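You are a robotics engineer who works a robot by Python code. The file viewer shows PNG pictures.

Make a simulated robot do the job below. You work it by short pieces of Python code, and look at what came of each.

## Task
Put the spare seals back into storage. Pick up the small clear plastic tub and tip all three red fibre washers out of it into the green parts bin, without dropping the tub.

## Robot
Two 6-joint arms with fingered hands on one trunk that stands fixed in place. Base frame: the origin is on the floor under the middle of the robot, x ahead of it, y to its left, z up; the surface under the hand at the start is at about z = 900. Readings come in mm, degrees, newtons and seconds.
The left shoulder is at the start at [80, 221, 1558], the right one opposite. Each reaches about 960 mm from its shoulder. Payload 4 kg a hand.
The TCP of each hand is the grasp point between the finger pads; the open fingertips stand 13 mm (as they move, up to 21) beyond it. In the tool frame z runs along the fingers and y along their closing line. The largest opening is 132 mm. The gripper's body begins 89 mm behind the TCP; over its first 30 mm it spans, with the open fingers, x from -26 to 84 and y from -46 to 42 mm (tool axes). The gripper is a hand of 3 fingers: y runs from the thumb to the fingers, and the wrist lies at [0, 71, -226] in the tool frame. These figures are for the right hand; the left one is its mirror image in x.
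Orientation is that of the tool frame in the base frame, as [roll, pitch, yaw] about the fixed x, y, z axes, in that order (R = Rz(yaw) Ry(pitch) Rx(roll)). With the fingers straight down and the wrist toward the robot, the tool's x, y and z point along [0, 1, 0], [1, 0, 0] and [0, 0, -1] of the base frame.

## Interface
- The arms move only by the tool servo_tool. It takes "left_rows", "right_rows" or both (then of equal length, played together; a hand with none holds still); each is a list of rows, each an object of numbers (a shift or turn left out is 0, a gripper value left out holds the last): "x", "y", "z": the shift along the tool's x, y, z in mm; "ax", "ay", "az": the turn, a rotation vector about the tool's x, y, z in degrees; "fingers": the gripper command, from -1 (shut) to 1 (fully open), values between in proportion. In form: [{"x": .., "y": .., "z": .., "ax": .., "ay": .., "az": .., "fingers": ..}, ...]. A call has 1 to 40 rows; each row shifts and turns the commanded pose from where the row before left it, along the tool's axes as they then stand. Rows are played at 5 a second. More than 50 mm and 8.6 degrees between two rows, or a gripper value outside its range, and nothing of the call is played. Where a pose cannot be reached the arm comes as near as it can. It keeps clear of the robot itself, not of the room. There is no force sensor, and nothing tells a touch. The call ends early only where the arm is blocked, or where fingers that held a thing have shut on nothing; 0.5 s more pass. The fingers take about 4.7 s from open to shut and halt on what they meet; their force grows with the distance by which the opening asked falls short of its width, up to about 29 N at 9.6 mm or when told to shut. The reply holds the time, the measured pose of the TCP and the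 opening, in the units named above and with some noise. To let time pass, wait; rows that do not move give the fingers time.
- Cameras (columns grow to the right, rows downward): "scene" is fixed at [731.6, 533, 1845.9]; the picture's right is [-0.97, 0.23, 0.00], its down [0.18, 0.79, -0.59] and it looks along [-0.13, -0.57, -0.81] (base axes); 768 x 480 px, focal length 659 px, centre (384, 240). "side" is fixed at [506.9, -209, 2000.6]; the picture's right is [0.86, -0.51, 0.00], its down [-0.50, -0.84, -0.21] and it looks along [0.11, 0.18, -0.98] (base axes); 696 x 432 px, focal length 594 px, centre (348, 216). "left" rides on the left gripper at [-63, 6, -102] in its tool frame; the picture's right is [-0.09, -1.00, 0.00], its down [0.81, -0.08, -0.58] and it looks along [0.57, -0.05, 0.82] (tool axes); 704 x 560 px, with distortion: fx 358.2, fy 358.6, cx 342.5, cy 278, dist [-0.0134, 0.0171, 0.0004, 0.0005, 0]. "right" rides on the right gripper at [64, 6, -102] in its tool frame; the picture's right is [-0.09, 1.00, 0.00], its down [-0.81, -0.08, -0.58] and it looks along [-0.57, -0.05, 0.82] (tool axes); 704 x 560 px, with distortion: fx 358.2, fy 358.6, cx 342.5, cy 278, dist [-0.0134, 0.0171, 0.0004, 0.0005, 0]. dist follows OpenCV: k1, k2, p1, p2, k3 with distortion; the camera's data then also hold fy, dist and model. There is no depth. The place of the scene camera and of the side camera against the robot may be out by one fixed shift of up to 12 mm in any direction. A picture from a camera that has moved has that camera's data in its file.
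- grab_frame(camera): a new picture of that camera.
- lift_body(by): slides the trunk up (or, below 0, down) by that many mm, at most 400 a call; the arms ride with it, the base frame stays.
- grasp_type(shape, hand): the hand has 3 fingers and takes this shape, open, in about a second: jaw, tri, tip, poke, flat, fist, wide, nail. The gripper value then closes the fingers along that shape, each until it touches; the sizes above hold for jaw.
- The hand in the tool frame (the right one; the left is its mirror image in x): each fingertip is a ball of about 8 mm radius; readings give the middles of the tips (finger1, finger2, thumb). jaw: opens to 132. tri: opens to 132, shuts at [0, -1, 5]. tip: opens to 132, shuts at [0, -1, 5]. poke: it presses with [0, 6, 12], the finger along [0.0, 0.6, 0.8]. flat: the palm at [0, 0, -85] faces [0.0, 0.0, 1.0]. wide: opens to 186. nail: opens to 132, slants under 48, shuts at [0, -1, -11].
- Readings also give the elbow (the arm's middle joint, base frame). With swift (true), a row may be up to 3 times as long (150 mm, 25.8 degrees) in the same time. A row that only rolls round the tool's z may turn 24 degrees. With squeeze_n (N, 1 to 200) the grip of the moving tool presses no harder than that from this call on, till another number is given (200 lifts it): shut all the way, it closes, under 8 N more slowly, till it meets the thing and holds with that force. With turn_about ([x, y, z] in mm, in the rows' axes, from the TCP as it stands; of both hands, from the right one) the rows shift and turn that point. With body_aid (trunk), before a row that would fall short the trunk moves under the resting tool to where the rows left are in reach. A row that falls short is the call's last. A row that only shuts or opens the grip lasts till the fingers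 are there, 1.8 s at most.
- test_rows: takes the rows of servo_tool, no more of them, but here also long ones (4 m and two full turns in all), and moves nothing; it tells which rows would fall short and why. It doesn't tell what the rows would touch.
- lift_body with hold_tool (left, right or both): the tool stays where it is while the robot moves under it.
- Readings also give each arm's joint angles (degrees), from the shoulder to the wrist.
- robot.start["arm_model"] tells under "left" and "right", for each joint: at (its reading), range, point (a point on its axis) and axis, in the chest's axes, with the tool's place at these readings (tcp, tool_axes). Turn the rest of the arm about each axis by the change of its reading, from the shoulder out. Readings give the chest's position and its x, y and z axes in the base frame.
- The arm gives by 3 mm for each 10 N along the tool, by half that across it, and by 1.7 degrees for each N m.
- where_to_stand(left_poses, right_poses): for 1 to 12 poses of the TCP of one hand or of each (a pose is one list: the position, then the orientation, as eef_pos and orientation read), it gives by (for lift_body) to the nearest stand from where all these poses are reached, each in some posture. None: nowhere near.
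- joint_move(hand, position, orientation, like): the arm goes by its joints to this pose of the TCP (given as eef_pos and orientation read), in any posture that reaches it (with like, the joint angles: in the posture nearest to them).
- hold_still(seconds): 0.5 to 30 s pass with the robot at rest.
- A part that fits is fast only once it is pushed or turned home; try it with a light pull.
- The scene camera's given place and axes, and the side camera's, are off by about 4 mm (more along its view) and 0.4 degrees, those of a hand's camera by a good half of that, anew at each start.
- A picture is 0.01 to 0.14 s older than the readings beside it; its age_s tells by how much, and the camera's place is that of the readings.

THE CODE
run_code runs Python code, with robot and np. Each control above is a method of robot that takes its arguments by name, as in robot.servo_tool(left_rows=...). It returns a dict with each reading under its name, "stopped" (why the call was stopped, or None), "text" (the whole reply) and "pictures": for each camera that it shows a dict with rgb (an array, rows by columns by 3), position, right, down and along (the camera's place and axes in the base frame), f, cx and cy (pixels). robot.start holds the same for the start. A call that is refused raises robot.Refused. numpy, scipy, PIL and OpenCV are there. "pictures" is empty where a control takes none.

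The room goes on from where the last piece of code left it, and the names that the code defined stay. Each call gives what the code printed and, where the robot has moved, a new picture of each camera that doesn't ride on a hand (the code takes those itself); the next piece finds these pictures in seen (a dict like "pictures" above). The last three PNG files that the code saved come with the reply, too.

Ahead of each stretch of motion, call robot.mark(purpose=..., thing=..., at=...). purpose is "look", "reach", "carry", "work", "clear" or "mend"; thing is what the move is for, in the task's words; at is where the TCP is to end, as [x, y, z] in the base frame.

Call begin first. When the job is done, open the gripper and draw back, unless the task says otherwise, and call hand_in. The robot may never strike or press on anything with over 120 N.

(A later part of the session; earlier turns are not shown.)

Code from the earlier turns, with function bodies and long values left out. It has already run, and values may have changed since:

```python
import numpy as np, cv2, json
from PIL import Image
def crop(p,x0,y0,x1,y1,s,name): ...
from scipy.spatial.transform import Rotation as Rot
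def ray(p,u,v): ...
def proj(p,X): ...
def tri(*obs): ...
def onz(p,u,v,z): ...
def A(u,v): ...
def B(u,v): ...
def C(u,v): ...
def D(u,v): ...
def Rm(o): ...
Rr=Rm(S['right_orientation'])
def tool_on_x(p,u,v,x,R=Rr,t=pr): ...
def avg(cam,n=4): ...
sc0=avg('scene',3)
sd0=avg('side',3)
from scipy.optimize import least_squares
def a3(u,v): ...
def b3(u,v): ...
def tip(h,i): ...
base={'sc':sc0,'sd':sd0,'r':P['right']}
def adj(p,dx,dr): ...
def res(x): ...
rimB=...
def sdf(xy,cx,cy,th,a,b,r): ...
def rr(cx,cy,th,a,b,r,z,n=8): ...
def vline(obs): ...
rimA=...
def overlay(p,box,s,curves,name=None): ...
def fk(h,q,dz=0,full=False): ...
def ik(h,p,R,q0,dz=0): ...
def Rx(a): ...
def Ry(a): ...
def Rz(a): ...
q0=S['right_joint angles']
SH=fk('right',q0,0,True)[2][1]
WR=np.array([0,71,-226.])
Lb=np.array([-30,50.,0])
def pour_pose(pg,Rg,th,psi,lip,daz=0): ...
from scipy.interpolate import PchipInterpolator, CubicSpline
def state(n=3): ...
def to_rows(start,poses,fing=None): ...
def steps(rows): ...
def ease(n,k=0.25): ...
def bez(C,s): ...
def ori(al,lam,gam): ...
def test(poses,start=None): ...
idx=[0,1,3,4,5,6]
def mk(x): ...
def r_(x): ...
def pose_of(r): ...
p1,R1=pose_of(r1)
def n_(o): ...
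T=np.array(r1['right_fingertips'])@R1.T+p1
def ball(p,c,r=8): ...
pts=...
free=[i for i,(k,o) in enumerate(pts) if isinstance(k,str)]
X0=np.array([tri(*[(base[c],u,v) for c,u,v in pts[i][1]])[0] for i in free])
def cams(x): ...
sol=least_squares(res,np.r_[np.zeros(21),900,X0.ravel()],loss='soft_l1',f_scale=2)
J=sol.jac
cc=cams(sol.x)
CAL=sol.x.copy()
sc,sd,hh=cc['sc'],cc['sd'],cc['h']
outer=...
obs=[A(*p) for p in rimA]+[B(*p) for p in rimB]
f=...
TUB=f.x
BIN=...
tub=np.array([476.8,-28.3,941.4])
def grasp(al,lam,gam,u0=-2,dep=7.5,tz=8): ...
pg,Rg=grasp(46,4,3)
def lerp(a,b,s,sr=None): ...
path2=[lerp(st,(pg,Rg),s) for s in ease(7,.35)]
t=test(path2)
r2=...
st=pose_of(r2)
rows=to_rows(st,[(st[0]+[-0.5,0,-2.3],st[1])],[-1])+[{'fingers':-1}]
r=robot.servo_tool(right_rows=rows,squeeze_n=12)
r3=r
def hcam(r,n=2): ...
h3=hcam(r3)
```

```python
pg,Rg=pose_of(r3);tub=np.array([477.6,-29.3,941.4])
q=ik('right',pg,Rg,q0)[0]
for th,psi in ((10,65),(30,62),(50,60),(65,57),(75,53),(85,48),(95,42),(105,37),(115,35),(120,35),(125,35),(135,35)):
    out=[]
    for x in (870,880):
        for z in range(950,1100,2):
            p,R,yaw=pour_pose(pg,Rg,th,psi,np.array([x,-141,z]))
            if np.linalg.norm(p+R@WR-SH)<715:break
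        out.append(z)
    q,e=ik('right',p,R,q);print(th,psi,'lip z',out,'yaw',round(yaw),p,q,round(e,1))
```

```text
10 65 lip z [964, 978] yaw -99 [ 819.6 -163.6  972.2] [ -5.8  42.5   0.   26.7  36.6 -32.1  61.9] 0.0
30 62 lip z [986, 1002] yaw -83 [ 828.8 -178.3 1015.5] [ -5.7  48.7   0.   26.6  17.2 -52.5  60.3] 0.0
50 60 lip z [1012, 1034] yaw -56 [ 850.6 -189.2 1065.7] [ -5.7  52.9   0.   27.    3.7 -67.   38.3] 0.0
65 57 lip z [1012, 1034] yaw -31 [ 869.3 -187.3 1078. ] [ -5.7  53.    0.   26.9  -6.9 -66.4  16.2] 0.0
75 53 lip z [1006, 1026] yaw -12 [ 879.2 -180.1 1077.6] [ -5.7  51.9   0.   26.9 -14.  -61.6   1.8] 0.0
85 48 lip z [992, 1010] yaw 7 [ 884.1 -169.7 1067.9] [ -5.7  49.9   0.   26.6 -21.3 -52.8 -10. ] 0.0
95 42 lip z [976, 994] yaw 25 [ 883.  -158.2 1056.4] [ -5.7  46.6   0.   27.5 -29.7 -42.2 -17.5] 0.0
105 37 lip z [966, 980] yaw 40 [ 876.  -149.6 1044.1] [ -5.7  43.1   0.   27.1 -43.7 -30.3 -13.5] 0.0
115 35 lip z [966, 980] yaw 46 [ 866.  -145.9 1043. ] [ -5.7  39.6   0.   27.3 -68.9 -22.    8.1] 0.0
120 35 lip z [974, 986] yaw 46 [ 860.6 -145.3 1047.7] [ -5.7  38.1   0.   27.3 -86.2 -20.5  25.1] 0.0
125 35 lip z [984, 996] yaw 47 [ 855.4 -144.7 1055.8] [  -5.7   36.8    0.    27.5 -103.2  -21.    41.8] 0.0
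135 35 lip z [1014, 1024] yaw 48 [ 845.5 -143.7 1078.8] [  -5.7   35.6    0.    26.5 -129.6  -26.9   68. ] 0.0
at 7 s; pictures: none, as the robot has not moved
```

```python
def Ttub(th,psi,yaw):
    d=np.array([-np.sin(np.radians(psi)),np.cos(np.radians(psi)),0])
    return Rz(yaw)@Rot.from_rotvec(np.cross([0,0,1],d)*np.radians(th)).as_matrix()
def from_lip(c):
    T=Ttub(*c[3:]);return np.array(c[:3])+T@(pg-tub-Lb),T@Rg
def from_tcp(c):return np.array(c[:3]),Ttub(*c[3:])@Rg
def resample(f,n,k=.25,w=5.):
    s=np.linspace(0,1,300);F=[f(x) for x in s]
    d=np.r_[0,np.cumsum([np.hypot(np.linalg.norm(b[0]-a[0]),w*np.degrees(Rot.from_matrix(a[1].T@b[1]).magnitude())) for a,b in zip(F,F[1:])])]
    return [f(np.interp(e*d[-1],d,s)) for e in ease(n,k)]
tubpts=(np.vstack([rr(tub[0],tub[1],0,39.7,54.7,17,941.4),rr(tub[0],tub[1],0,30,44,11,901.5)])-pg)@Rg
def report(path):
    q=ik('right',pg,Rg,q0)[0]
    for p,R in path:
        q,e=ik('right',p,R,q);X=tubpts@R.T+p;T=R@Rg.T
        print(p,'lip',p+T@(tub+Lb-pg),'tilt %.0f'%np.degrees(np.arccos(np.clip(T[2,2],-1,1))),q[idx].round(0),'W %.0f minz %.0f maxx %.0f'%(np.linalg.norm(p+R@WR-SH),X[:,2].min(),X[:,0].max()),'cam',(p+R@[84,6,-92]).round(0))
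K=np.array([[848,-141,992,48,56,-48],[857,-141,998,65,54,-24],[864,-141,998,75,52,-9],[871,-141,993,85,48,7],[875,-141,983,95,43,23],[876,-141,973,105,38,37],[875,-141,972,115,35,45],[873,-141,979,122,34,48]],float)
pf=PchipInterpolator(K[:,3],K)
e0=from_lip(K[0])
Cc=[[*pg,0,56,0],[*(pg+[6,0,75]),0,56,-26],[560,-60,1010,0,56,-52],[760,-135,1025,0,56,-62],[*e0[0],*K[0,3:]]]
path3=resample(lambda s:from_tcp(bez(Cc,s)),24)
path4=resample(lambda s:from_lip(pf(48+74*s)),28,.15)
report(path3);print();report(path4)
print(steps(to_rows((pg,Rg),path3+path4)).max(0))
print(test(path3+path4[1::2],(pg,Rg)))
```

```text
[477.9 -34.7 928.7] lip [448.5  21.1 943.5] tilt 0 [  -3.   13.   64.   42. -113.   -8.] W 647 minz 904 maxx 518 cam [ 474.  -43. 1053.]
[478.7 -34.8 934.8] lip [451.5  22.1 949.6] tilt 0 [  -2.   11.   67.   44. -113.   -6.] W 639 minz 910 maxx 520 cam [ 475.  -43. 1059.]
[480.9 -35.3 943.9] lip [457.3  23.1 958.7] tilt 0 [  -2.   10.   72.   46. -112.   -1.] W 626 minz 919 maxx 525 cam [ 476.  -43. 1068.]
[485.4 -36.6 954.7] lip [466.6  23.6 969.5] tilt 0 [  -2.    8.   76.   48. -111.    4.] W 612 minz 930 maxx 533 cam [ 480.  -44. 1079.]
[493.3 -39.  965.9] lip [480.3  22.7 980.6] tilt 0 [  -1.    6.   80.   51. -109.    9.] W 598 minz 941 maxx 544 cam [ 487.  -46. 1090.]
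[505.  -42.9 976.2] lip [498.2  19.8 990.9] tilt 0 [  -1.    5.   83.   52. -106.   14.] W 586 minz 951 maxx 559 cam [ 498.  -49. 1101.]
[520.2 -48.2 985.1] lip [519.3  14.9 999.6] tilt 0 [  -1.    4.   85.   53. -103.   18.] W 579 minz 960 maxx 577 cam [ 513.  -53. 1109.]
[538.5 -54.7 992.5] lip [ 543.2    8.3 1006.7] tilt 1 [ -0.   4.  86.  54. -99.  22.] W 575 minz 967 maxx 598 cam [ 530.  -58. 1117.]
[559.5 -62.5 998.7] lip [ 569.3    0.  1012.3] tilt 1 [  0.   5.  86.  54. -96.  26.] W 575 minz 973 maxx 621 cam [ 551.  -64. 1123.]
[ 582.8  -71.4 1003.8] lip [ 597.    -9.6 1016.6] tilt 2 [  0.   7.  85.  53. -94.  28.] W 578 minz 977 maxx 645 cam [ 574.  -71. 1128.]
[ 607.7  -81.3 1008.1] lip [ 625.7  -20.2 1019.7] tilt 3 [  0.  10.  84.  52. -91.  31.] W 585 minz 980 maxx 671 cam [ 598.  -77. 1132.]
[ 633.8  -91.9 1011.7] lip [ 654.8  -31.5 1021.6] tilt 5 [  1.  12.  81.  50. -89.  32.] W 594 minz 982 maxx 698 cam [ 624.  -84. 1136.]
[ 660.3 -103.1 1014.6] lip [ 683.7  -43.3 1022.4] tilt 7 [  1.  16.  78.  47. -87.  33.] W 606 minz 984 maxx 725 cam [ 650.  -90. 1138.]
[ 686.6 -114.7 1017.1] lip [ 711.7  -55.2 1022. ] tilt 10 [  1.  19.  74.  45. -86.  34.] W 619 minz 984 maxx 751 cam [ 676.  -96. 1140.]
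[ 712.  -126.4 1019.1] lip [ 738.2  -67.2 1020.7] tilt 13 [  0.  23.  69.  41. -84.  34.] W 634 minz 984 maxx 777 cam [ 702. -100. 1141.]
[ 735.8 -137.9 1020.6] lip [ 762.5  -79.  1018.3] tilt 17 [  0.  27.  64.  37. -83.  34.] W 648 minz 982 maxx 801 cam [ 726. -103. 1140.]
[ 757.5 -149.1 1021.9] lip [ 784.2  -90.5 1015.1] tilt 22 [ -0.  32.  58.  33. -82.  33.] W 663 minz 981 maxx 822 cam [ 747. -105. 1138.]
[ 776.7 -159.7 1022.7] lip [ 802.9 -101.6 1011. ] tilt 26 [ -1.  36.  53.  28. -80.  32.] W 676 minz 979 maxx 841 cam [ 765. -106. 1135.]
[ 793.1 -169.4 1023.3] lip [ 818.4 -112.2 1006.5] tilt 32 [ -1.  39.  47.  23. -78.  31.] W 688 minz 977 maxx 858 cam [ 780. -106. 1130.]
[ 806.  -177.8 1023.6] lip [ 830.3 -121.8 1001.9] tilt 37 [ -2.  43.  41.  18. -75.  30.] W 698 minz 975 maxx 870 cam [ 791. -106. 1124.]
[ 815.3 -184.4 1023.7] lip [ 838.7 -129.9  997.9] tilt 41 [ -3.  46.  36.  14. -73.  30.] W 706 minz 973 maxx 879 cam [ 798. -105. 1118.]
[ 821.4 -189.2 1023.7] lip [ 844.1 -135.9  994.7] tilt 45 [ -3.  48.  32.  10. -70.  29.] W 710 minz 972 maxx 885 cam [ 802. -104. 1113.]
[ 824.8 -192.1 1023.7] lip [ 847.1 -139.7  992.7] tilt 47 [ -4.  49.  29.   8. -69.  29.] W 713 minz 971 maxx 888 cam [ 804. -104. 1109.]
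[ 825.9 -193.  1023.7] lip [ 848. -141.  992.] tilt 48 [ -4.  49.  28.   7. -68.  29.] W 714 minz 971 maxx 889 cam [ 804. -104. 1108.]

[ 826.7 -193.  1024.4] lip [ 848.2 -141.   992.3] tilt 48 [ -4.  49.  28.   7. -68.  29.] W 714 minz 972 maxx 889 cam [ 804. -103. 1108.]
[ 828.9 -192.9 1026.3] lip [ 848.8 -141.   993.1] tilt 50 [ -4.  50.  27.   6. -68.  27.] W 714 minz 973 maxx 891 cam [ 803. -102. 1108.]
[ 832.2 -192.5 1029.2] lip [ 849.8 -141.   994.2] tilt 52 [ -4.  50.  26.   4. -68.  25.] W 715 minz 976 maxx 893 cam [ 802. -100. 1107.]
[ 836.2 -191.9 1032.5] lip [ 851.  -141.   995.4] tilt 54 [ -4.  51.  25.   2. -68.  22.] W 716 minz 978 maxx 895 cam [ 800.  -98. 1106.]
[ 840.3 -191.1 1035.7] lip [ 852.4 -141.   996.4] tilt 57 [ -5.  51.  25.  -0. -67.  19.] W 716 minz 981 maxx 897 cam [ 797.  -97. 1105.]
[ 844.4 -190.  1038.6] lip [ 853.8 -141.   997.3] tilt 60 [ -5.  52.  24.  -2. -66.  16.] W 716 minz 984 maxx 901 cam [ 795.  -95. 1103.]
[ 848.3 -188.6 1041.1] lip [ 855.4 -141.   997.8] tilt 62 [ -5.  52.  24.  -5. -66.  14.] W 717 minz 986 maxx 905 cam [ 792.  -95. 1101.]
[ 852.  -187.1 1043.2] lip [ 856.9 -141.   998. ] tilt 65 [ -5.  52.  25.  -7. -65.  11.] W 716 minz 988 maxx 908 cam [ 789.  -94. 1098.]
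[ 855.7 -185.4 1045.1] lip [ 858.6 -141.   998. ] tilt 67 [ -5.  51.  25.  -9. -63.   8.] W 716 minz 990 maxx 912 cam [ 786.  -95. 1095.]
[ 859.3 -183.5 1046.8] lip [ 860.4 -141.   998. ] tilt 70 [ -5.  51.  26. -10. -62.   5.] W 716 minz 992 maxx 915 cam [ 783.  -95. 1091.]
[ 862.7 -181.5 1048.5] lip [ 862.3 -141.   998. ] tilt 73 [ -5.  50.  26. -12. -61.   2.] W 715 minz 994 maxx 917 cam [ 780.  -97. 1088.]
[ 865.9 -179.3 1050.2] lip [ 864.2 -141.   998. ] tilt 75 [ -5.  50.  27. -14. -59.  -1.] W 715 minz 994 maxx 920 cam [ 777.  -98. 1084.]
[ 868.9 -176.9 1051.2] lip [ 866.1 -141.   997.4] tilt 78 [ -5.  49.  27. -16. -57.  -4.] W 714 minz 994 maxx 922 cam [ 775. -100. 1080.]
[ 871.8 -174.3 1051.5] lip [ 868.2 -141.   996. ] tilt 81 [ -6.  49.  27. -18. -55.  -6.] W 715 minz 993 maxx 923 cam [ 773. -102. 1074.]
[ 874.1 -171.5 1051.2] lip [ 870.  -141.   994.2] tilt 83 [ -6.  49.  26. -20. -53.  -8.] W 715 minz 991 maxx 925 cam [ 771. -104. 1068.]
[ 875.8 -168.6 1050.7] lip [ 871.5 -141.   992.3] tilt 86 [ -6.  48.  27. -22. -50. -10.] W 715 minz 989 maxx 925 cam [ 768. -107. 1062.]
[ 876.9 -165.7 1049.5] lip [ 872.9 -141.   989.7] tilt 89 [ -6.  48.  27. -25. -48. -12.] W 715 minz 987 maxx 925 cam [ 766. -110. 1055.]
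[ 877.6 -162.7 1047.6] lip [ 874.1 -141.   986.6] tilt 92 [ -6.  47.  26. -27. -45. -13.] W 715 minz 984 maxx 924 cam [ 763. -113. 1047.]
[ 877.3 -159.7 1045.4] lip [ 874.9 -141.   983.5] tilt 95 [ -6.  46.  27. -30. -41. -14.] W 715 minz 980 maxx 922 cam [ 761. -116. 1039.]
[ 876.3 -156.7 1042.8] lip [ 875.4 -141.   980. ] tilt 98 [ -6.  45.  27. -34. -38. -14.] W 715 minz 977 maxx 920 cam [ 758. -119. 1030.]
[ 874.8 -153.9 1039.7] lip [ 875.8 -141.   976.2] tilt 101 [ -6.  44.  26. -38. -35. -13.] W 715 minz 973 maxx 918 cam [ 756. -123. 1021.]
[ 872.4 -151.2 1037.2] lip [ 876.  -141.   973.3] tilt 104 [ -6.  43.  26. -44. -31. -11.] W 715 minz 971 maxx 915 cam [ 753. -126. 1011.]
[ 869.  -148.9 1036.5] lip [ 875.9 -141.   972.6] tilt 108 [ -6.  41.  27. -51. -28.  -6.] W 714 minz 970 maxx 911 cam [ 751. -129. 1003.]
[ 864.7 -147.  1035.7] lip [ 875.5 -141.   972.1] tilt 112 [ -6.  40.  27. -61. -25.   2.] W 714 minz 970 maxx 909 cam [ 748. -132.  994.]
[ 860.1 -145.5 1035. ] lip [ 874.9 -141.   972.1] tilt 116 [ -6.  39.  26. -75. -22.  15.] W 715 minz 970 maxx 907 cam [ 746. -134.  985.]
[ 855.8 -144.7 1036.9] lip [ 874.  -141.   974.8] tilt 119 [ -6.  38.  26. -87. -21.  26.] W 716 minz 972 maxx 904 cam [ 745. -135.  981.]
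[ 852.7 -144.2 1039.2] lip [ 873.3 -141.   977.9] tilt 121 [ -6.  38.  26. -95. -21.  33.] W 715 minz 976 maxx 902 cam [ 744. -136.  979.]
[ 851.7 -144.1 1040.1] lip [ 873. -141.  979.] tilt 122 [ -6.  37.  26. -97. -21.  36.] W 715 minz 977 maxx 902 cam [ 744. -137.  978.]
[28.9  5.7]
every row is in reach
at 7 s; pictures: scene, side
```

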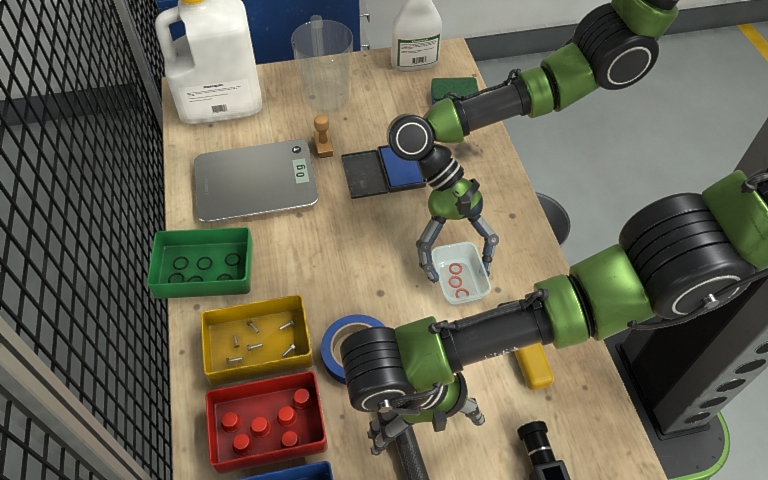

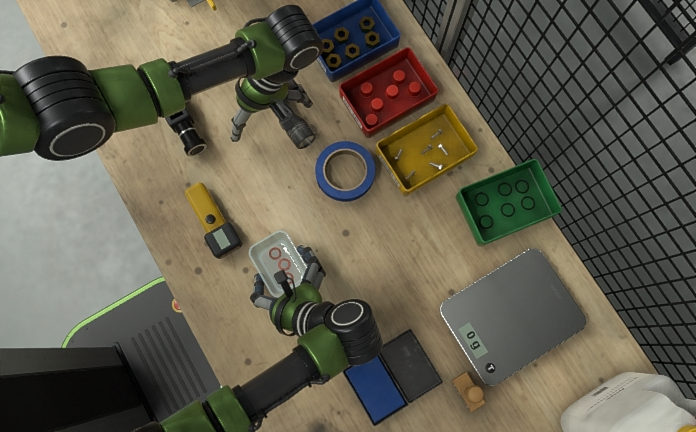

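```python
robot.mark(purpose="carry",thing="small clear plastic tub",at=[float(v) for v in path3[-1][0].round()])
r=robot.servo_tool(right_rows=to_rows((pg,Rg),path3))
print(r['text']);r4=r
def held(r):
    p,R=pose_of(r);X=tubpts@R.T+p;return [(X[:32],(255,0,0)),(X[32:],(0,0,255)),(BIN,(255,255,0))]
def views(r):
    h=hcam(r);overlay(h,(0,0,704,560),2,held(r)[:2],'o.png')
    a=dict(sc);a['rgb']=robot.grab_frame(camera='scene')['pictures']['scene']['rgb']
    b=dict(sd);b['rgb']=robot.grab_frame(camera='side')['pictures']['side']['rgb']
    Image.fromarray(np.hstack([overlay(a,(120,150,290,320),5,held(r)),overlay(b,(420,120,590,290),5,held(r))])).save('c.png')
    return h
h4=views(r4)
```

```text
t: 12.9
left_eef_pos: [601.2, 221.7, 942.2]
left_orientation: [-179.9, 0.0, 90.0]
left_width: 131.6
left_shape: jaw
left_fingertips: [[-12.0, 74.2, 4.9], [12.1, 74.0, 5.2], [-0.3, -75.2, 4.1]]
left_joint angles: [0.0, 38.9, 0.0, 37.0, 0.0, -115.8, 0.0]
left_elbow: [344.1, 222.2, 1291.1]
right_eef_pos: [826.0, -192.6, 1022.8]
right_orientation: [136.0, -10.5, 62.6]
right_width: 64.8
right_shape: jaw
right_fingertips: [[12.3, 42.0, 4.6], [-12.3, 39.4, 5.6], [0.3, -41.3, 3.6]]
right_joint angles: [-3.9, 47.2, 0.0, 32.6, 7.3, -70.8, 29.8]
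right_elbow: [379.7, -201.3, 1329.8]
right joints allow a turn about the tool's z of: [120.0, -20.0]
trunk travel left (down, up): [-811.0, 29.0]
chest position: [5.3, 1.0, 1557.7]
chest axes: [[1.0, 0.0, -0.0038], [0.0, 1.0, -0.0001], [0.0038, 0.0001, 1.0]]
at 13 s; pictures: scene, side, o.png, c.png
```

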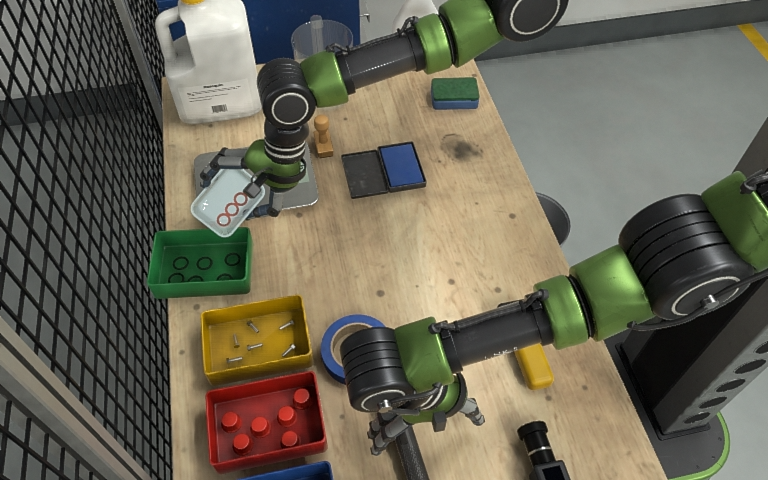

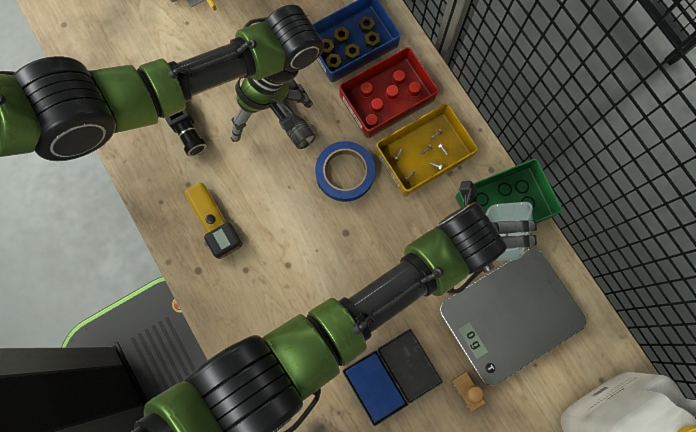

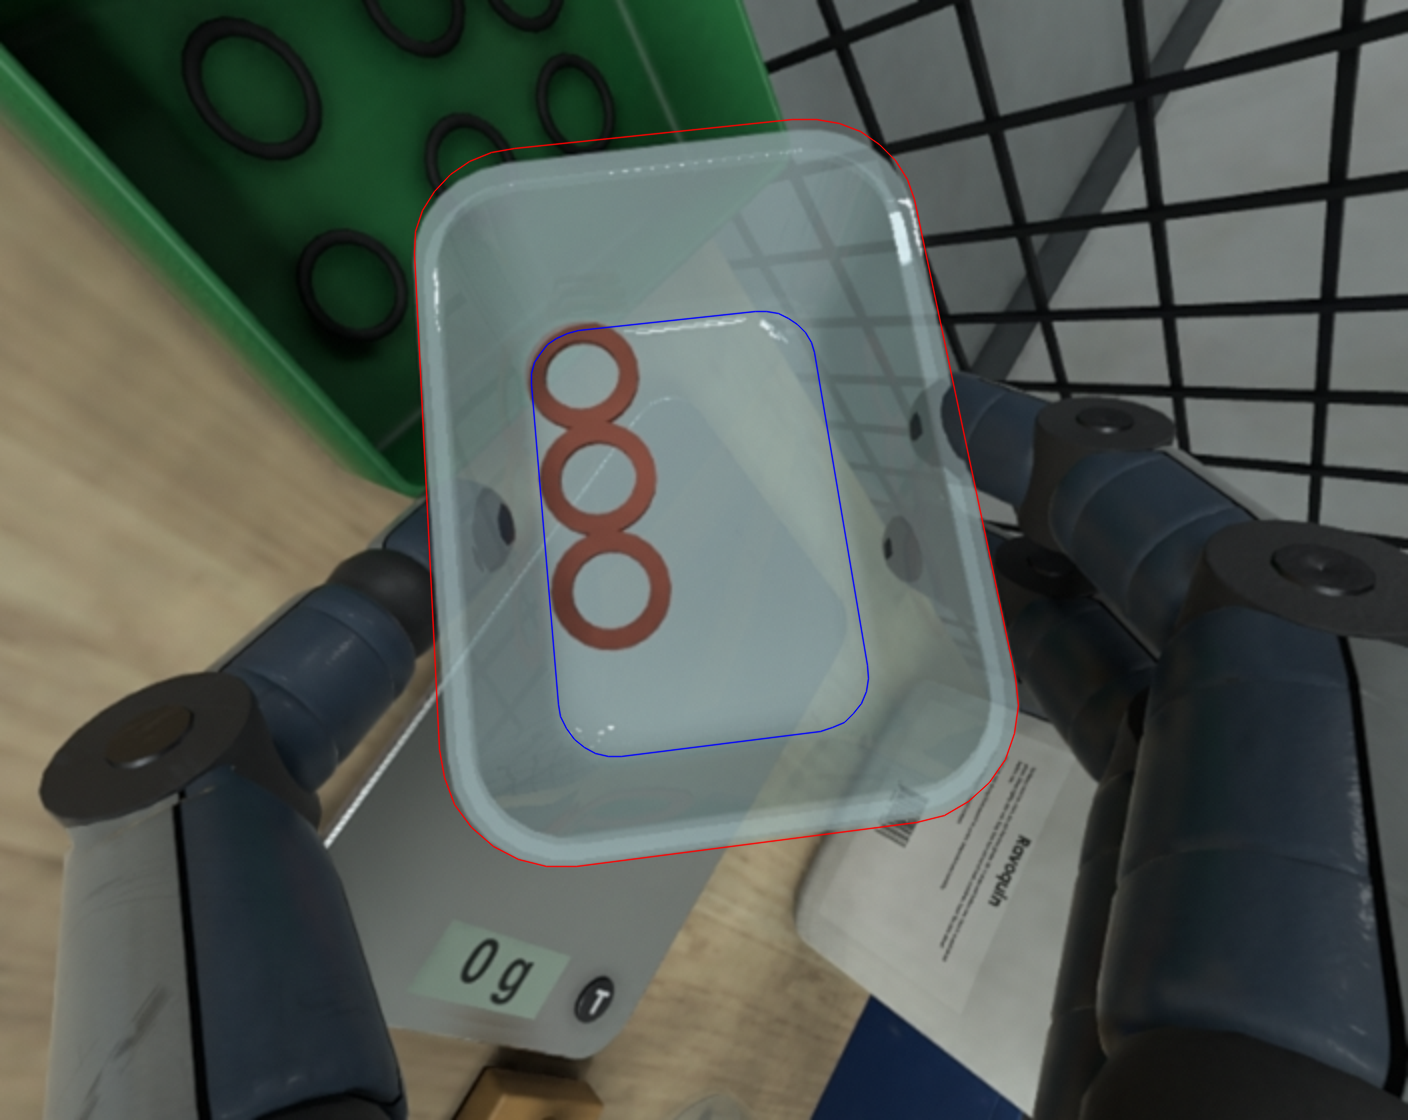

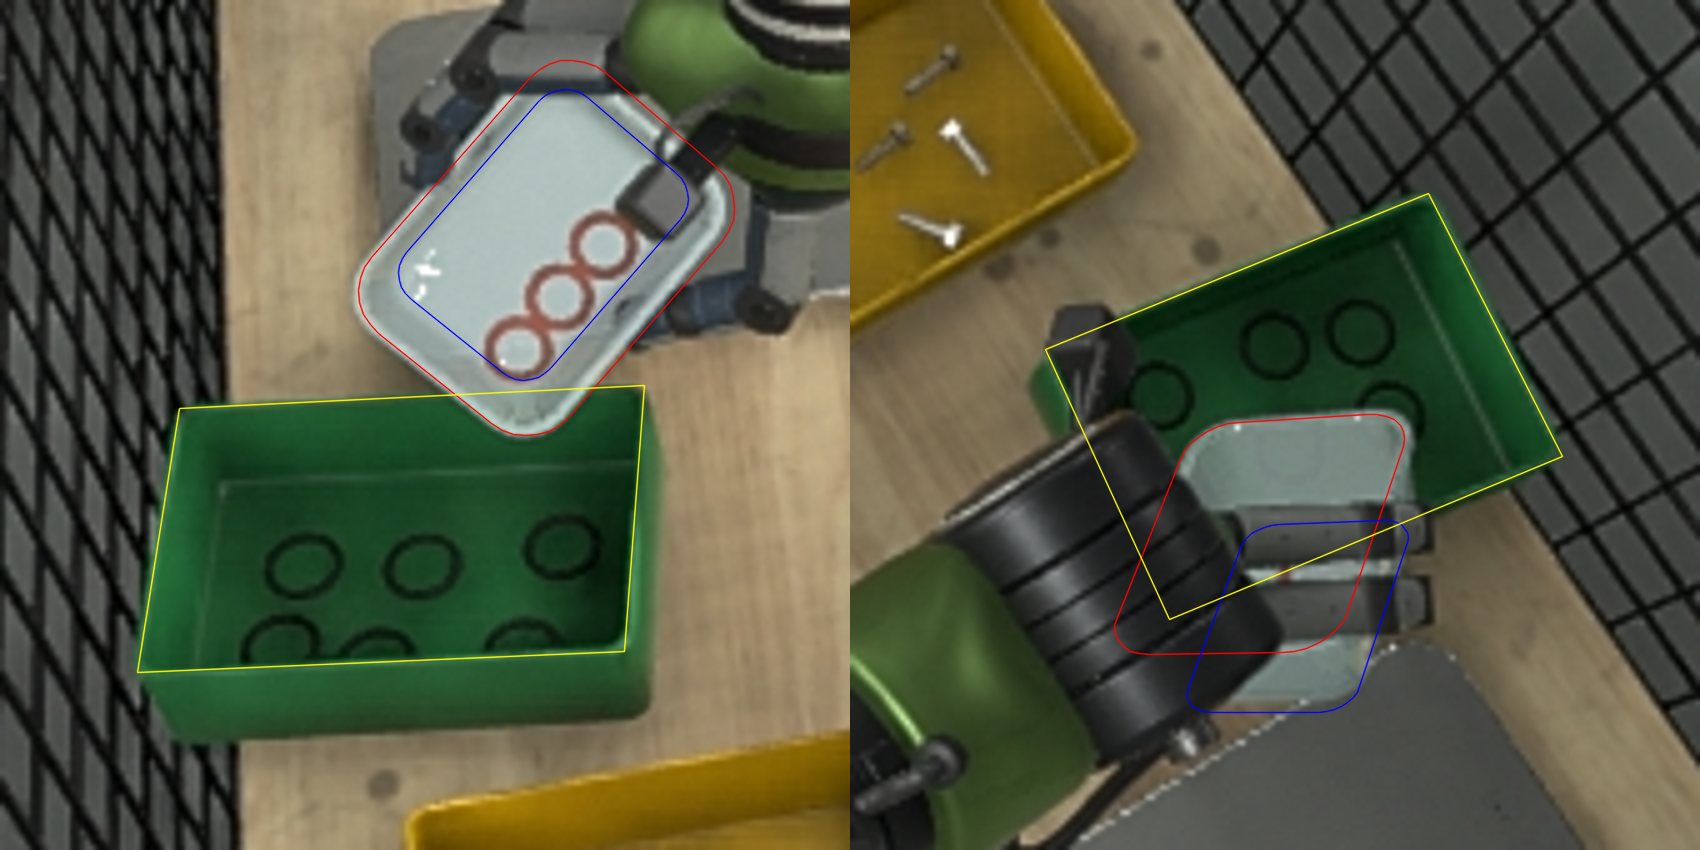

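```python
print('near rim',[onz(h4,u/2,v/2,944.5) for u,v in ((0,52),(200,270),(395,485))],'far corner',onz(h4,790/2,160/2,944.5))
st=pose_of(r4)
def mkpour(dx,n=28):
    return resample(lambda s:from_lip(pf(48+74*s)+np.array([dx,-.2*dx,0,0,0,0])*min(1,s/.5)),n,.15)
for dx in (4,8,12,16):print(dx,test(mkpour(dx),st)[:170])
```

```text
near rim [array([822.5, -92.3, 944.5]), array([ 816.7, -127. ,  944.5]), array([ 808.2, -179.5,  944.5])] far corner [ 962.4 -209.5  944.5]
4 every row is in reach
8 every row is in reach
12 every row is in reach
16 right hand would fall short: row 15 (row 15: the arm is stretched; short by 4.0 mm and 2.0 degrees; the last pose is in reach with the trunk moved by -100.0 mm; with body
at 13 s; pictures: scene, side
```

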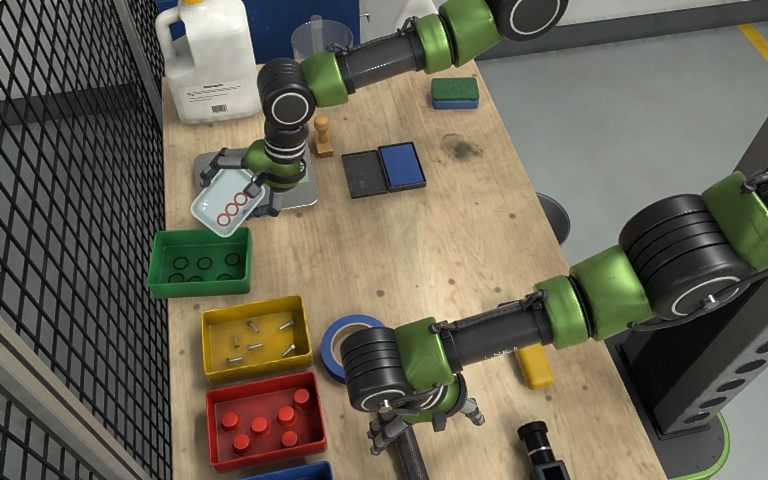

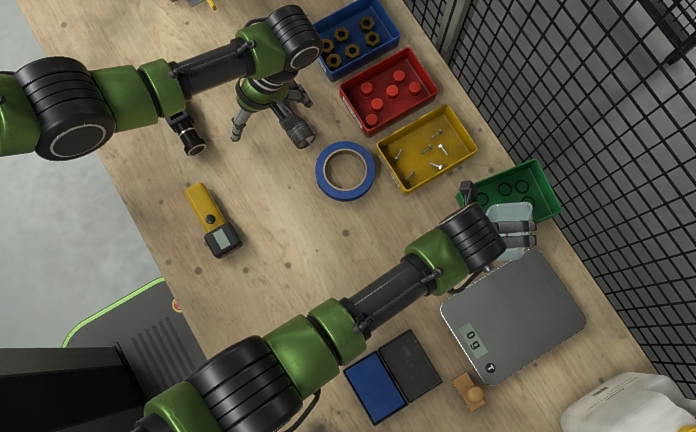

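```python
path4=mkpour(6)
robot.mark(purpose="work",thing="tip the red fibre washers out of the tub into the green parts bin",at=[float(v) for v in path4[-1][0].round()])
r=robot.servo_tool(right_rows=to_rows(st,path4))
print(r['stopped'],r['text']);r5=r
h5=views(r5)
```

```text
None t: 19.6
left_eef_pos: [601.2, 221.7, 942.2]
left_orientation: [-179.9, 0.0, 90.0]
left_width: 131.6
left_shape: jaw
left_fingertips: [[-12.0, 74.2, 4.9], [12.1, 74.0, 5.2], [-0.3, -75.2, 4.1]]
left_joint angles: [0.0, 39.0, 0.0, 36.8, 0.0, -115.7, 0.0]
left_elbow: [341.9, 219.0, 1287.5]
right_eef_pos: [856.8, -145.7, 1040.7]
right_orientation: [101.0, 61.5, 120.5]
right_width: 64.8
right_shape: jaw
right_fingertips: [[12.3, 42.0, 4.6], [-12.3, 39.4, 5.6], [0.3, -41.3, 3.6]]
right_joint angles: [-5.8, 37.5, 0.0, 25.9, -99.1, -21.3, 37.4]
right_elbow: [336.3, -194.5, 1282.0]
right joints allow a turn about the tool's z of: [0.0, 0.0]
trunk travel left (down, up): [-811.0, 29.0]
chest position: [5.0, 1.1, 1557.6]
chest axes: [[1.0, 0.0, -0.0036], [0.0, 1.0, -0.0001], [0.0036, 0.0001, 1.0]]
at 20 s; pictures: scene, side, o.png, c.png
```

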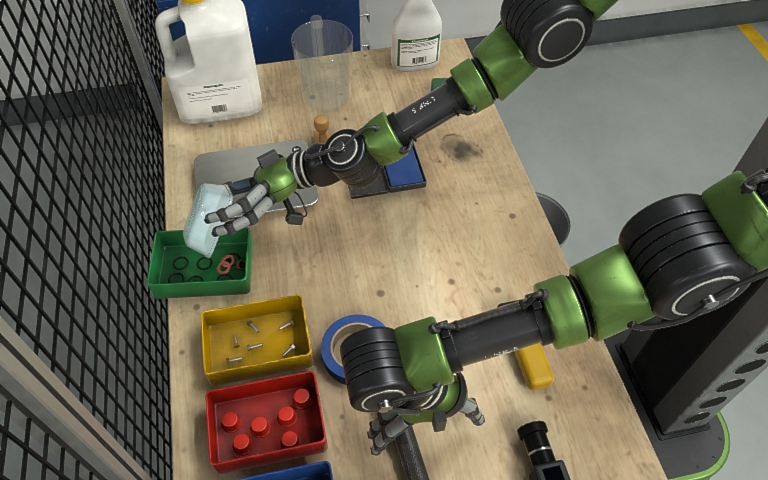

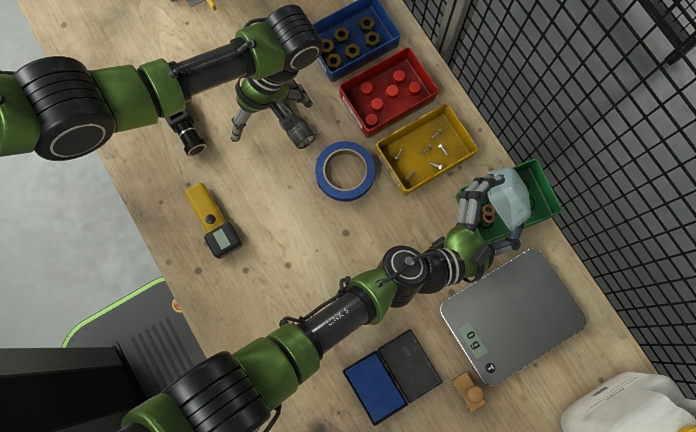

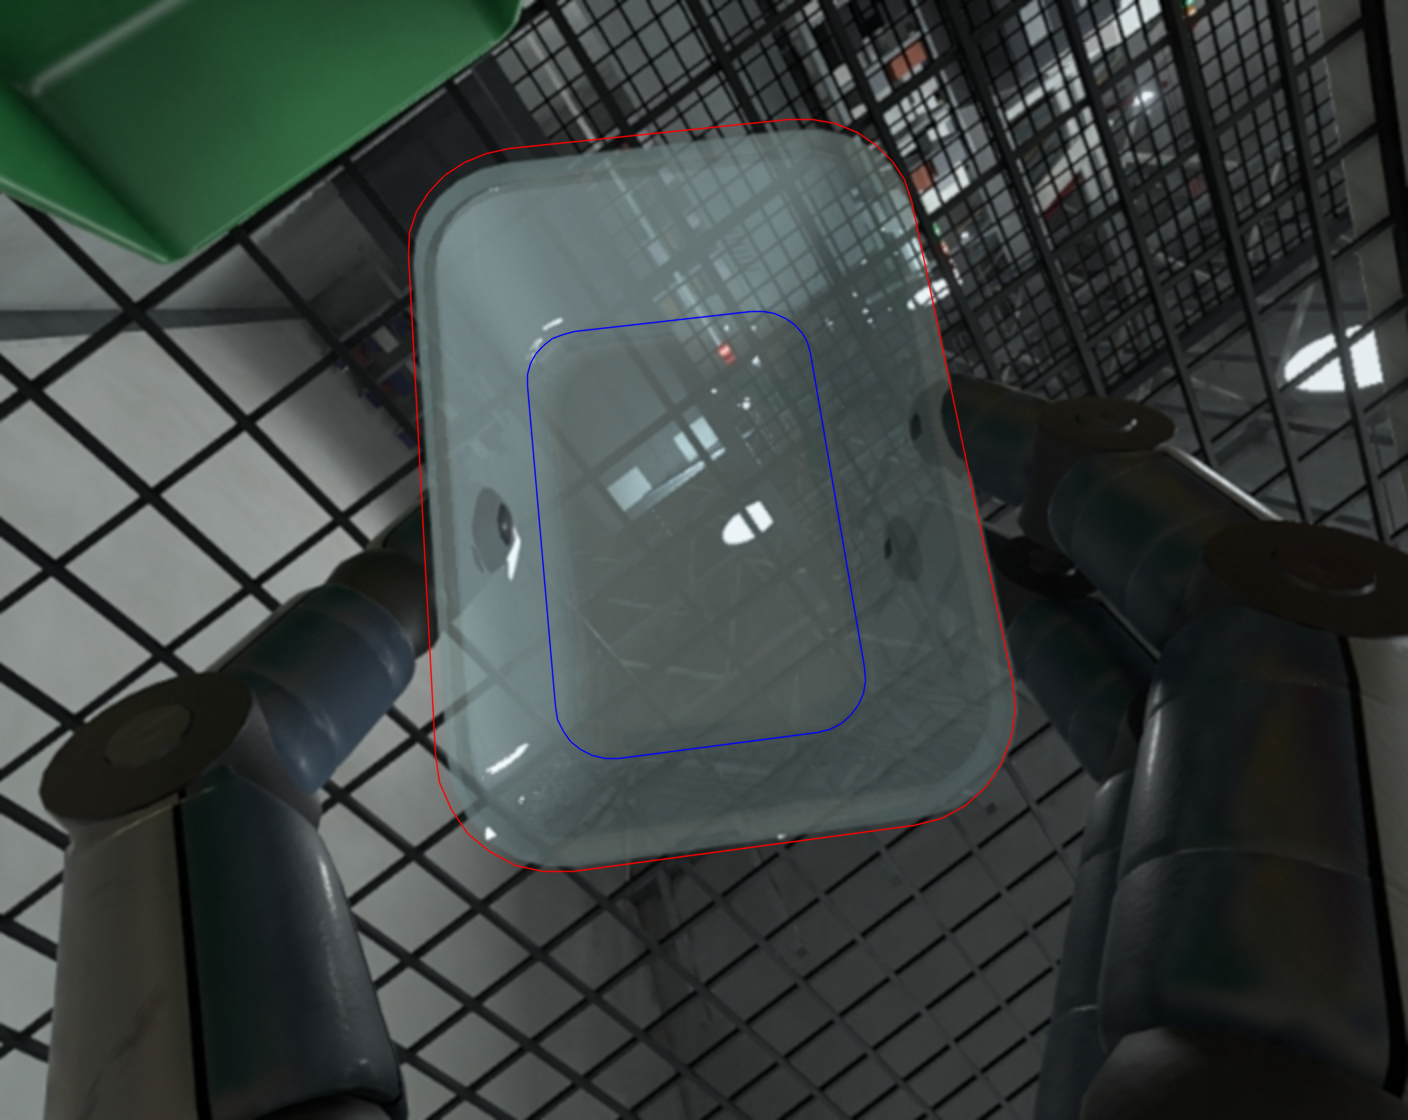

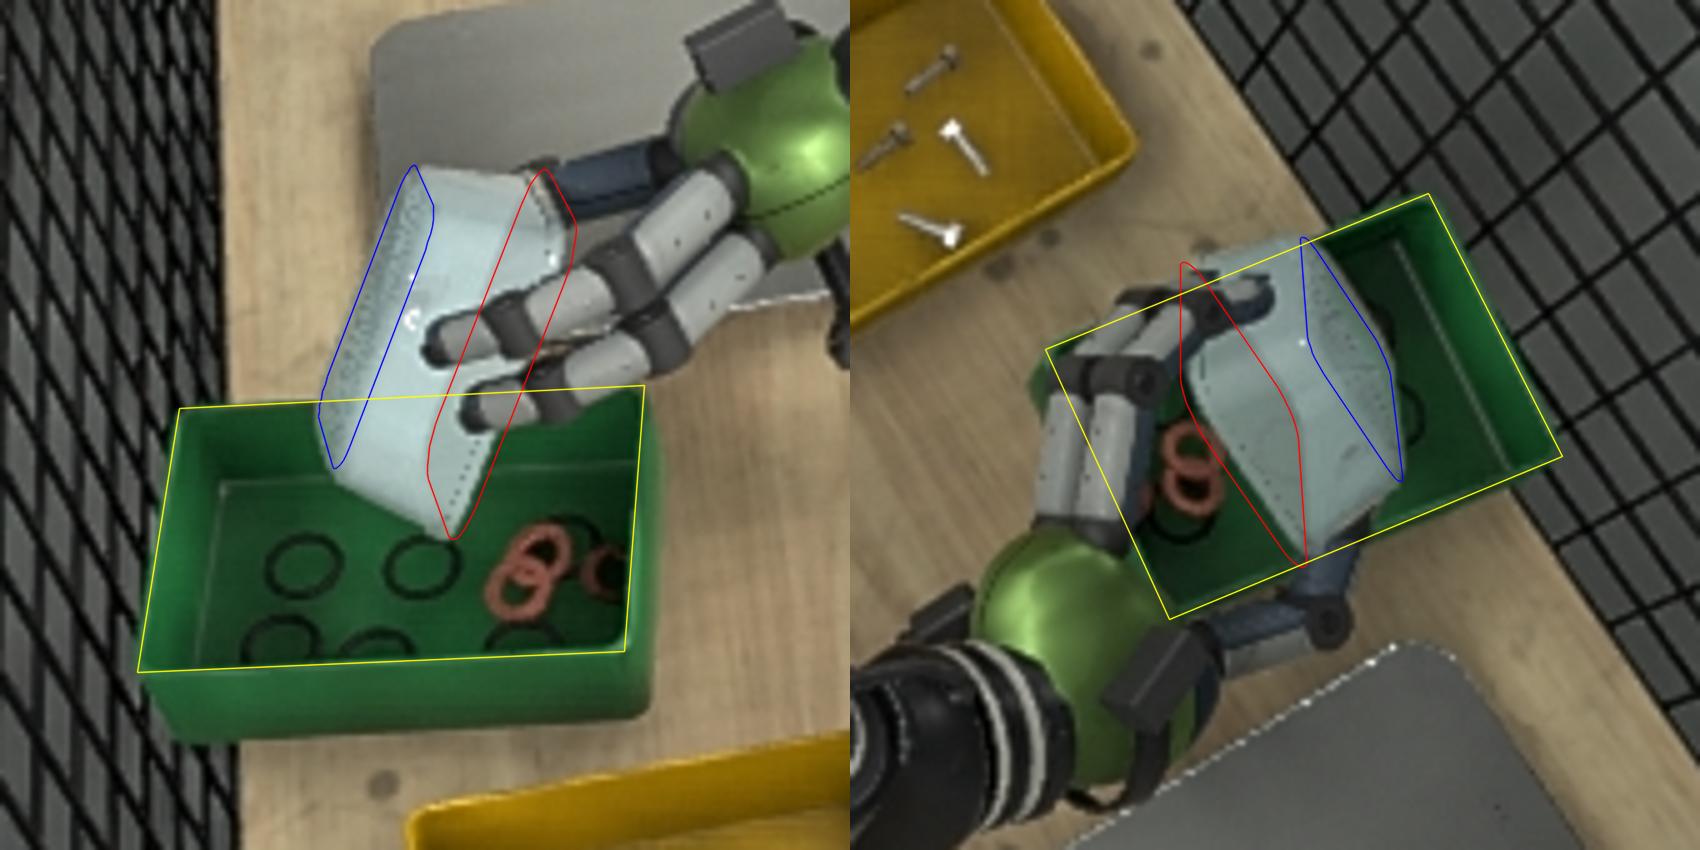

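```python
st=pose_of(r5)
pe=pg+[0,0,0.3]
Cr=[[*path4[-1][0],122,34,48],[830,-155,1085,70,52,-10],[640,-110,1030,5,56,-40],[*(pe+[25,-5,65]),0,56,-34],[*(pe+[0,0,50]),0,56,-22],[*pe,0,56,-3]]
path5=resample(lambda s:from_tcp(bez(Cr,s)),32,.25,6)
report(path5);print(steps(to_rows(st,path5)).T)
print(test(path5,st))
```

```text
[ 857.4 -145.4 1040.5] lip [ 878.2 -142.2  979.3] tilt 121 [  -6.   40.   21. -101.  -22.   40.] W 718 minz 977 maxx 907 cam [ 749. -137.  980.]
[ 856.4 -145.7 1041.9] lip [ 875.6 -142.   980.1] tilt 120 [ -6.  38.  27. -87. -22.  26.] W 714 minz 978 maxx 905 cam [ 746. -135.  984.]
[ 854.5 -146.  1043.9] lip [ 871.2 -141.5  981.5] tilt 117 [ -7.  35.  34. -70. -25.  11.] W 708 minz 979 maxx 902 cam [ 743. -131.  991.]
[ 851.6 -146.3 1046.3] lip [ 864.9 -140.3  983.2] tilt 114 [ -7.  34.  39. -57. -29.  -1.] W 700 minz 981 maxx 897 cam [ 737. -125. 1001.]
[ 847.4 -146.4 1048.7] lip [ 856.7 -138.4  985.1] tilt 109 [ -8.  33.  44. -46. -36.  -9.] W 692 minz 982 maxx 892 cam [ 732. -119. 1012.]
[ 841.8 -146.2 1051. ] lip [ 846.8 -135.3  987.3] tilt 104 [ -8.  32.  49. -39. -43. -14.] W 684 minz 985 maxx 887 cam [ 725. -111. 1024.]
[ 834.7 -145.6 1052.8] lip [ 835.6 -131.2  989.6] tilt 99 [ -9.  32.  52. -33. -51. -16.] W 677 minz 987 maxx 881 cam [ 719. -102. 1037.]
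[ 826.5 -144.6 1054.1] lip [ 823.4 -126.1  992.1] tilt 93 [ -9.  32.  55. -28. -58. -17.] W 671 minz 989 maxx 873 cam [ 713.  -94. 1051.]
[ 817.2 -143.2 1054.8] lip [ 810.9 -120.3  994.5] tilt 88 [ -9.  32.  57. -23. -65. -16.] W 666 minz 992 maxx 865 cam [ 707.  -86. 1063.]
[ 807.1 -141.4 1054.9] lip [ 798.  -113.9  997. ] tilt 82 [ -9.  32.  59. -19. -71. -15.] W 662 minz 994 maxx 855 cam [ 701.  -79. 1075.]
[ 796.  -139.2 1054.6] lip [ 785.  -107.   999.5] tilt 77 [ -9.  32.  60. -15. -77. -13.] W 658 minz 996 maxx 845 cam [ 696.  -73. 1087.]
[ 784.1 -136.6 1053.8] lip [ 771.6  -99.7 1002. ] tilt 71 [ -9.  32.  62. -11. -82. -11.] W 654 minz 997 maxx 833 cam [ 690.  -67. 1097.]
[ 771.3 -133.6 1052.5] lip [ 758.   -92.2 1004.5] tilt 66 [ -8.  32.  64.  -6. -86.  -8.] W 649 minz 996 maxx 821 cam [ 684.  -63. 1107.]
[ 757.6 -130.2 1050.7] lip [ 744.1  -84.5 1006.9] tilt 60 [ -8.  31.  65.  -2. -90.  -6.] W 644 minz 994 maxx 807 cam [ 678.  -59. 1115.]
[ 743.  -126.4 1048.5] lip [ 729.8  -76.6 1009.2] tilt 55 [ -7.  30.  67.   3. -94.  -3.] W 639 minz 993 maxx 793 cam [ 671.  -57. 1123.]
[ 727.3 -122.1 1045.7] lip [ 715.   -68.7 1011.3] tilt 49 [ -6.  29.  69.   8. -97.   1.] W 633 minz 991 maxx 777 cam [ 663.  -55. 1129.]
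[ 710.7 -117.3 1042.5] lip [ 699.5  -60.7 1013.1] tilt 44 [ -5.  27.  72.  13. -99.   4.] W 626 minz 990 maxx 761 cam [ 654.  -55. 1134.]
[ 692.9 -111.9 1038.7] lip [ 683.2  -52.6 1014.6] tilt 38 [  -5.   25.   74.   18. -101.    7.] W 619 minz 988 maxx 743 cam [ 643.  -54. 1138.]
[ 673.9 -106.  1034.4] lip [ 665.8  -44.5 1015.6] tilt 33 [  -4.   23.   76.   23. -102.   11.] W 611 minz 986 maxx 724 cam [ 631.  -55. 1140.]
[ 653.5  -99.4 1029.4] lip [ 647.2  -36.3 1016. ] tilt 28 [  -3.   20.   79.   28. -103.   14.] W 603 minz 984 maxx 705 cam [ 618.  -56. 1141.]
[ 631.6  -92.  1023.6] lip [ 627.   -27.9 1015.6] tilt 22 [  -2.   17.   81.   33. -103.   16.] W 595 minz 982 maxx 684 cam [ 602.  -56. 1139.]
[ 608.   -83.8 1016.9] lip [ 604.9  -19.1 1014.2] tilt 17 [  -2.   14.   83.   38. -104.   18.] W 587 minz 978 maxx 662 cam [ 584.  -57. 1136.]
[ 582.5  -74.6 1009.1] lip [ 580.4   -9.9 1011.4] tilt 12 [  -1.   11.   85.   43. -103.   19.] W 581 minz 974 maxx 638 cam [ 563.  -57. 1131.]
[555.3 -64.4 999.6] lip [ 553.1   -0.  1006.6] tilt 8 [  -1.    8.   86.   47. -103.   19.] W 576 minz 968 maxx 611 cam [ 540.  -55. 1123.]
[527.4 -53.6 988.1] lip [523.6  10.1 998.9] tilt 4 [  -1.    5.   86.   50. -104.   17.] W 577 minz 960 maxx 583 cam [ 516.  -52. 1112.]
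[503.7 -44.3 975. ] lip [496.2  18.6 988.3] tilt 2 [  -1.    4.   84.   51. -106.   14.] W 583 minz 949 maxx 557 cam [ 495.  -48. 1099.]
[488.7 -38.6 962. ] lip [476.2  23.3 976.4] tilt 0 [  -1.    5.   81.   50. -108.    9.] W 595 minz 937 maxx 540 cam [ 482.  -45. 1086.]
[481.6 -35.9 950.4] lip [464.   24.7 965.1] tilt 0 [  -2.    6.   77.   49. -110.    4.] W 610 minz 925 maxx 530 cam [ 476.  -43. 1075.]
[478.8 -35.  940.6] lip [457.1  24.2 955.4] tilt 0 [  -2.    8.   72.   47. -111.   -0.] W 623 minz 916 maxx 524 cam [ 474.  -43. 1065.]
[477.9 -34.7 933.2] lip [453.2  23.3 948. ] tilt 0 [  -2.   10.   69.   45. -112.   -4.] W 634 minz 908 maxx 521 cam [ 473.  -43. 1058.]
[477.7 -34.7 928.5] lip [451.2  22.5 943.3] tilt 0 [  -2.   11.   67.   44. -112.   -6.] W 641 minz 903 maxx 520 cam [ 474.  -43. 1053.]
[477.7 -34.7 926.9] lip [450.5  22.2 941.7] tilt 0 [  -2.   12.   66.   43. -112.   -7.] W 644 minz 902 maxx 520 cam [ 474.  -43. 1051.]
[[ 0.7  1.7  2.7  3.8  4.9  6.1  7.3  8.4  9.4 10.3 11.3 12.2 13.2 14.2 15.3 16.4 17.6 19.  20.4 22.  23.8 25.9 28.2 30.6 32.  28.7 20.6 13.9 10.2  7.5  4.7
   1.6]
 [ 1.1  2.   3.2  4.3  5.2  5.9  6.4  6.7  6.7  6.6  6.6  6.5  6.5  6.4  6.3  6.3  6.2  6.1  5.9  5.8  5.6  5.3  5.   4.5  4.2  4.4  4.9  4.7  4.   3.   1.8
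   0.6]]
every row is in reach
at 20 s; pictures: scene, side
```

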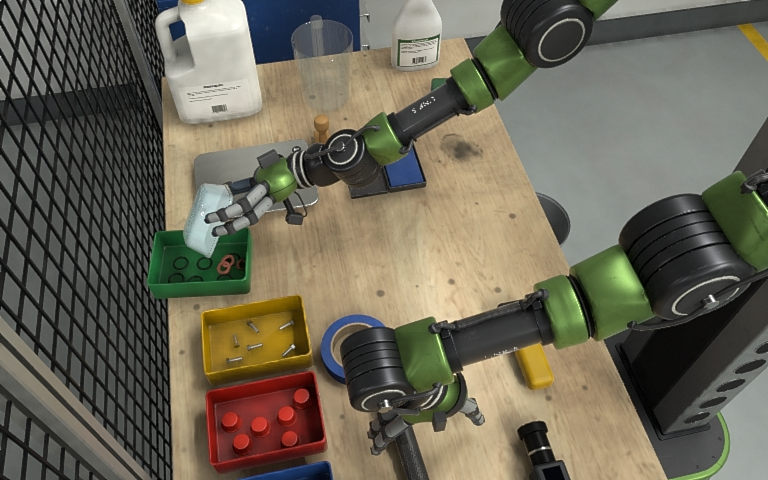

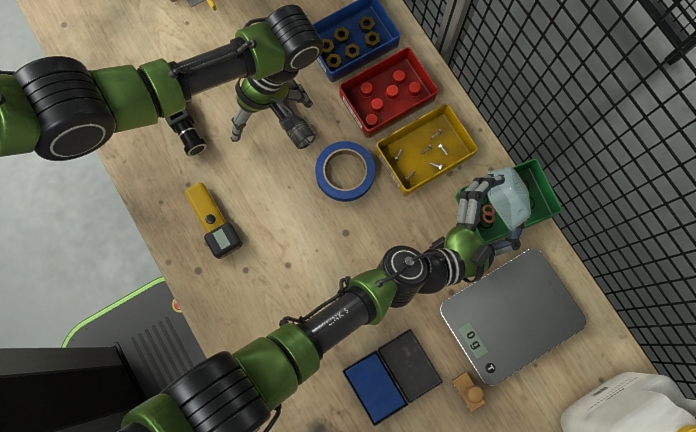

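```python
robot.mark(purpose="carry",thing="small clear plastic tub",at=[float(v) for v in pe.round()])
r=robot.servo_tool(right_rows=to_rows(st,path5))
print(r['stopped'],r['text']);r6=r
h6=hcam(r6);overlay(h6,(0,0,704,560),2,held(r6)[:2],'o.png')
a=avg('scene',2);b=avg('side',2)
Image.fromarray(np.hstack([overlay(a,(135,210,275,320),6,[]),overlay(b,(440,145,580,255),6,[])])).save('c.png')
```

```text
None t: 26.6
left_eef_pos: [600.8, 221.7, 942.2]
left_orientation: [-179.9, 0.0, 90.0]
left_width: 131.6
left_shape: jaw
left_fingertips: [[-12.0, 74.2, 4.9], [12.1, 74.0, 5.2], [-0.3, -75.2, 4.1]]
left_joint angles: [0.0, 39.1, 0.0, 36.4, 0.0, -115.5, 0.0]
left_elbow: [349.5, 218.7, 1290.2]
right_eef_pos: [476.8, -34.7, 929.7]
right_orientation: [174.2, -46.0, 88.0]
right_width: 64.8
right_shape: jaw
right_fingertips: [[12.3, 42.0, 4.6], [-12.3, 39.4, 5.6], [0.3, -41.3, 3.6]]
right_joint angles: [-2.3, 10.9, 0.0, 67.6, 43.6, -112.9, -5.9]
right_elbow: [188.9, -216.3, 1194.2]
right joints allow a turn about the tool's z of: [170.0, -170.0]
trunk travel left (down, up): [-811.0, 29.0]
chest position: [4.6, 1.1, 1558.7]
chest axes: [[1.0, 0.0, -0.0029], [0.0, 1.0, -0.0001], [0.0029, 0.0001, 1.0]]
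at 27 s; pictures: scene, side, o.png, c.png
```

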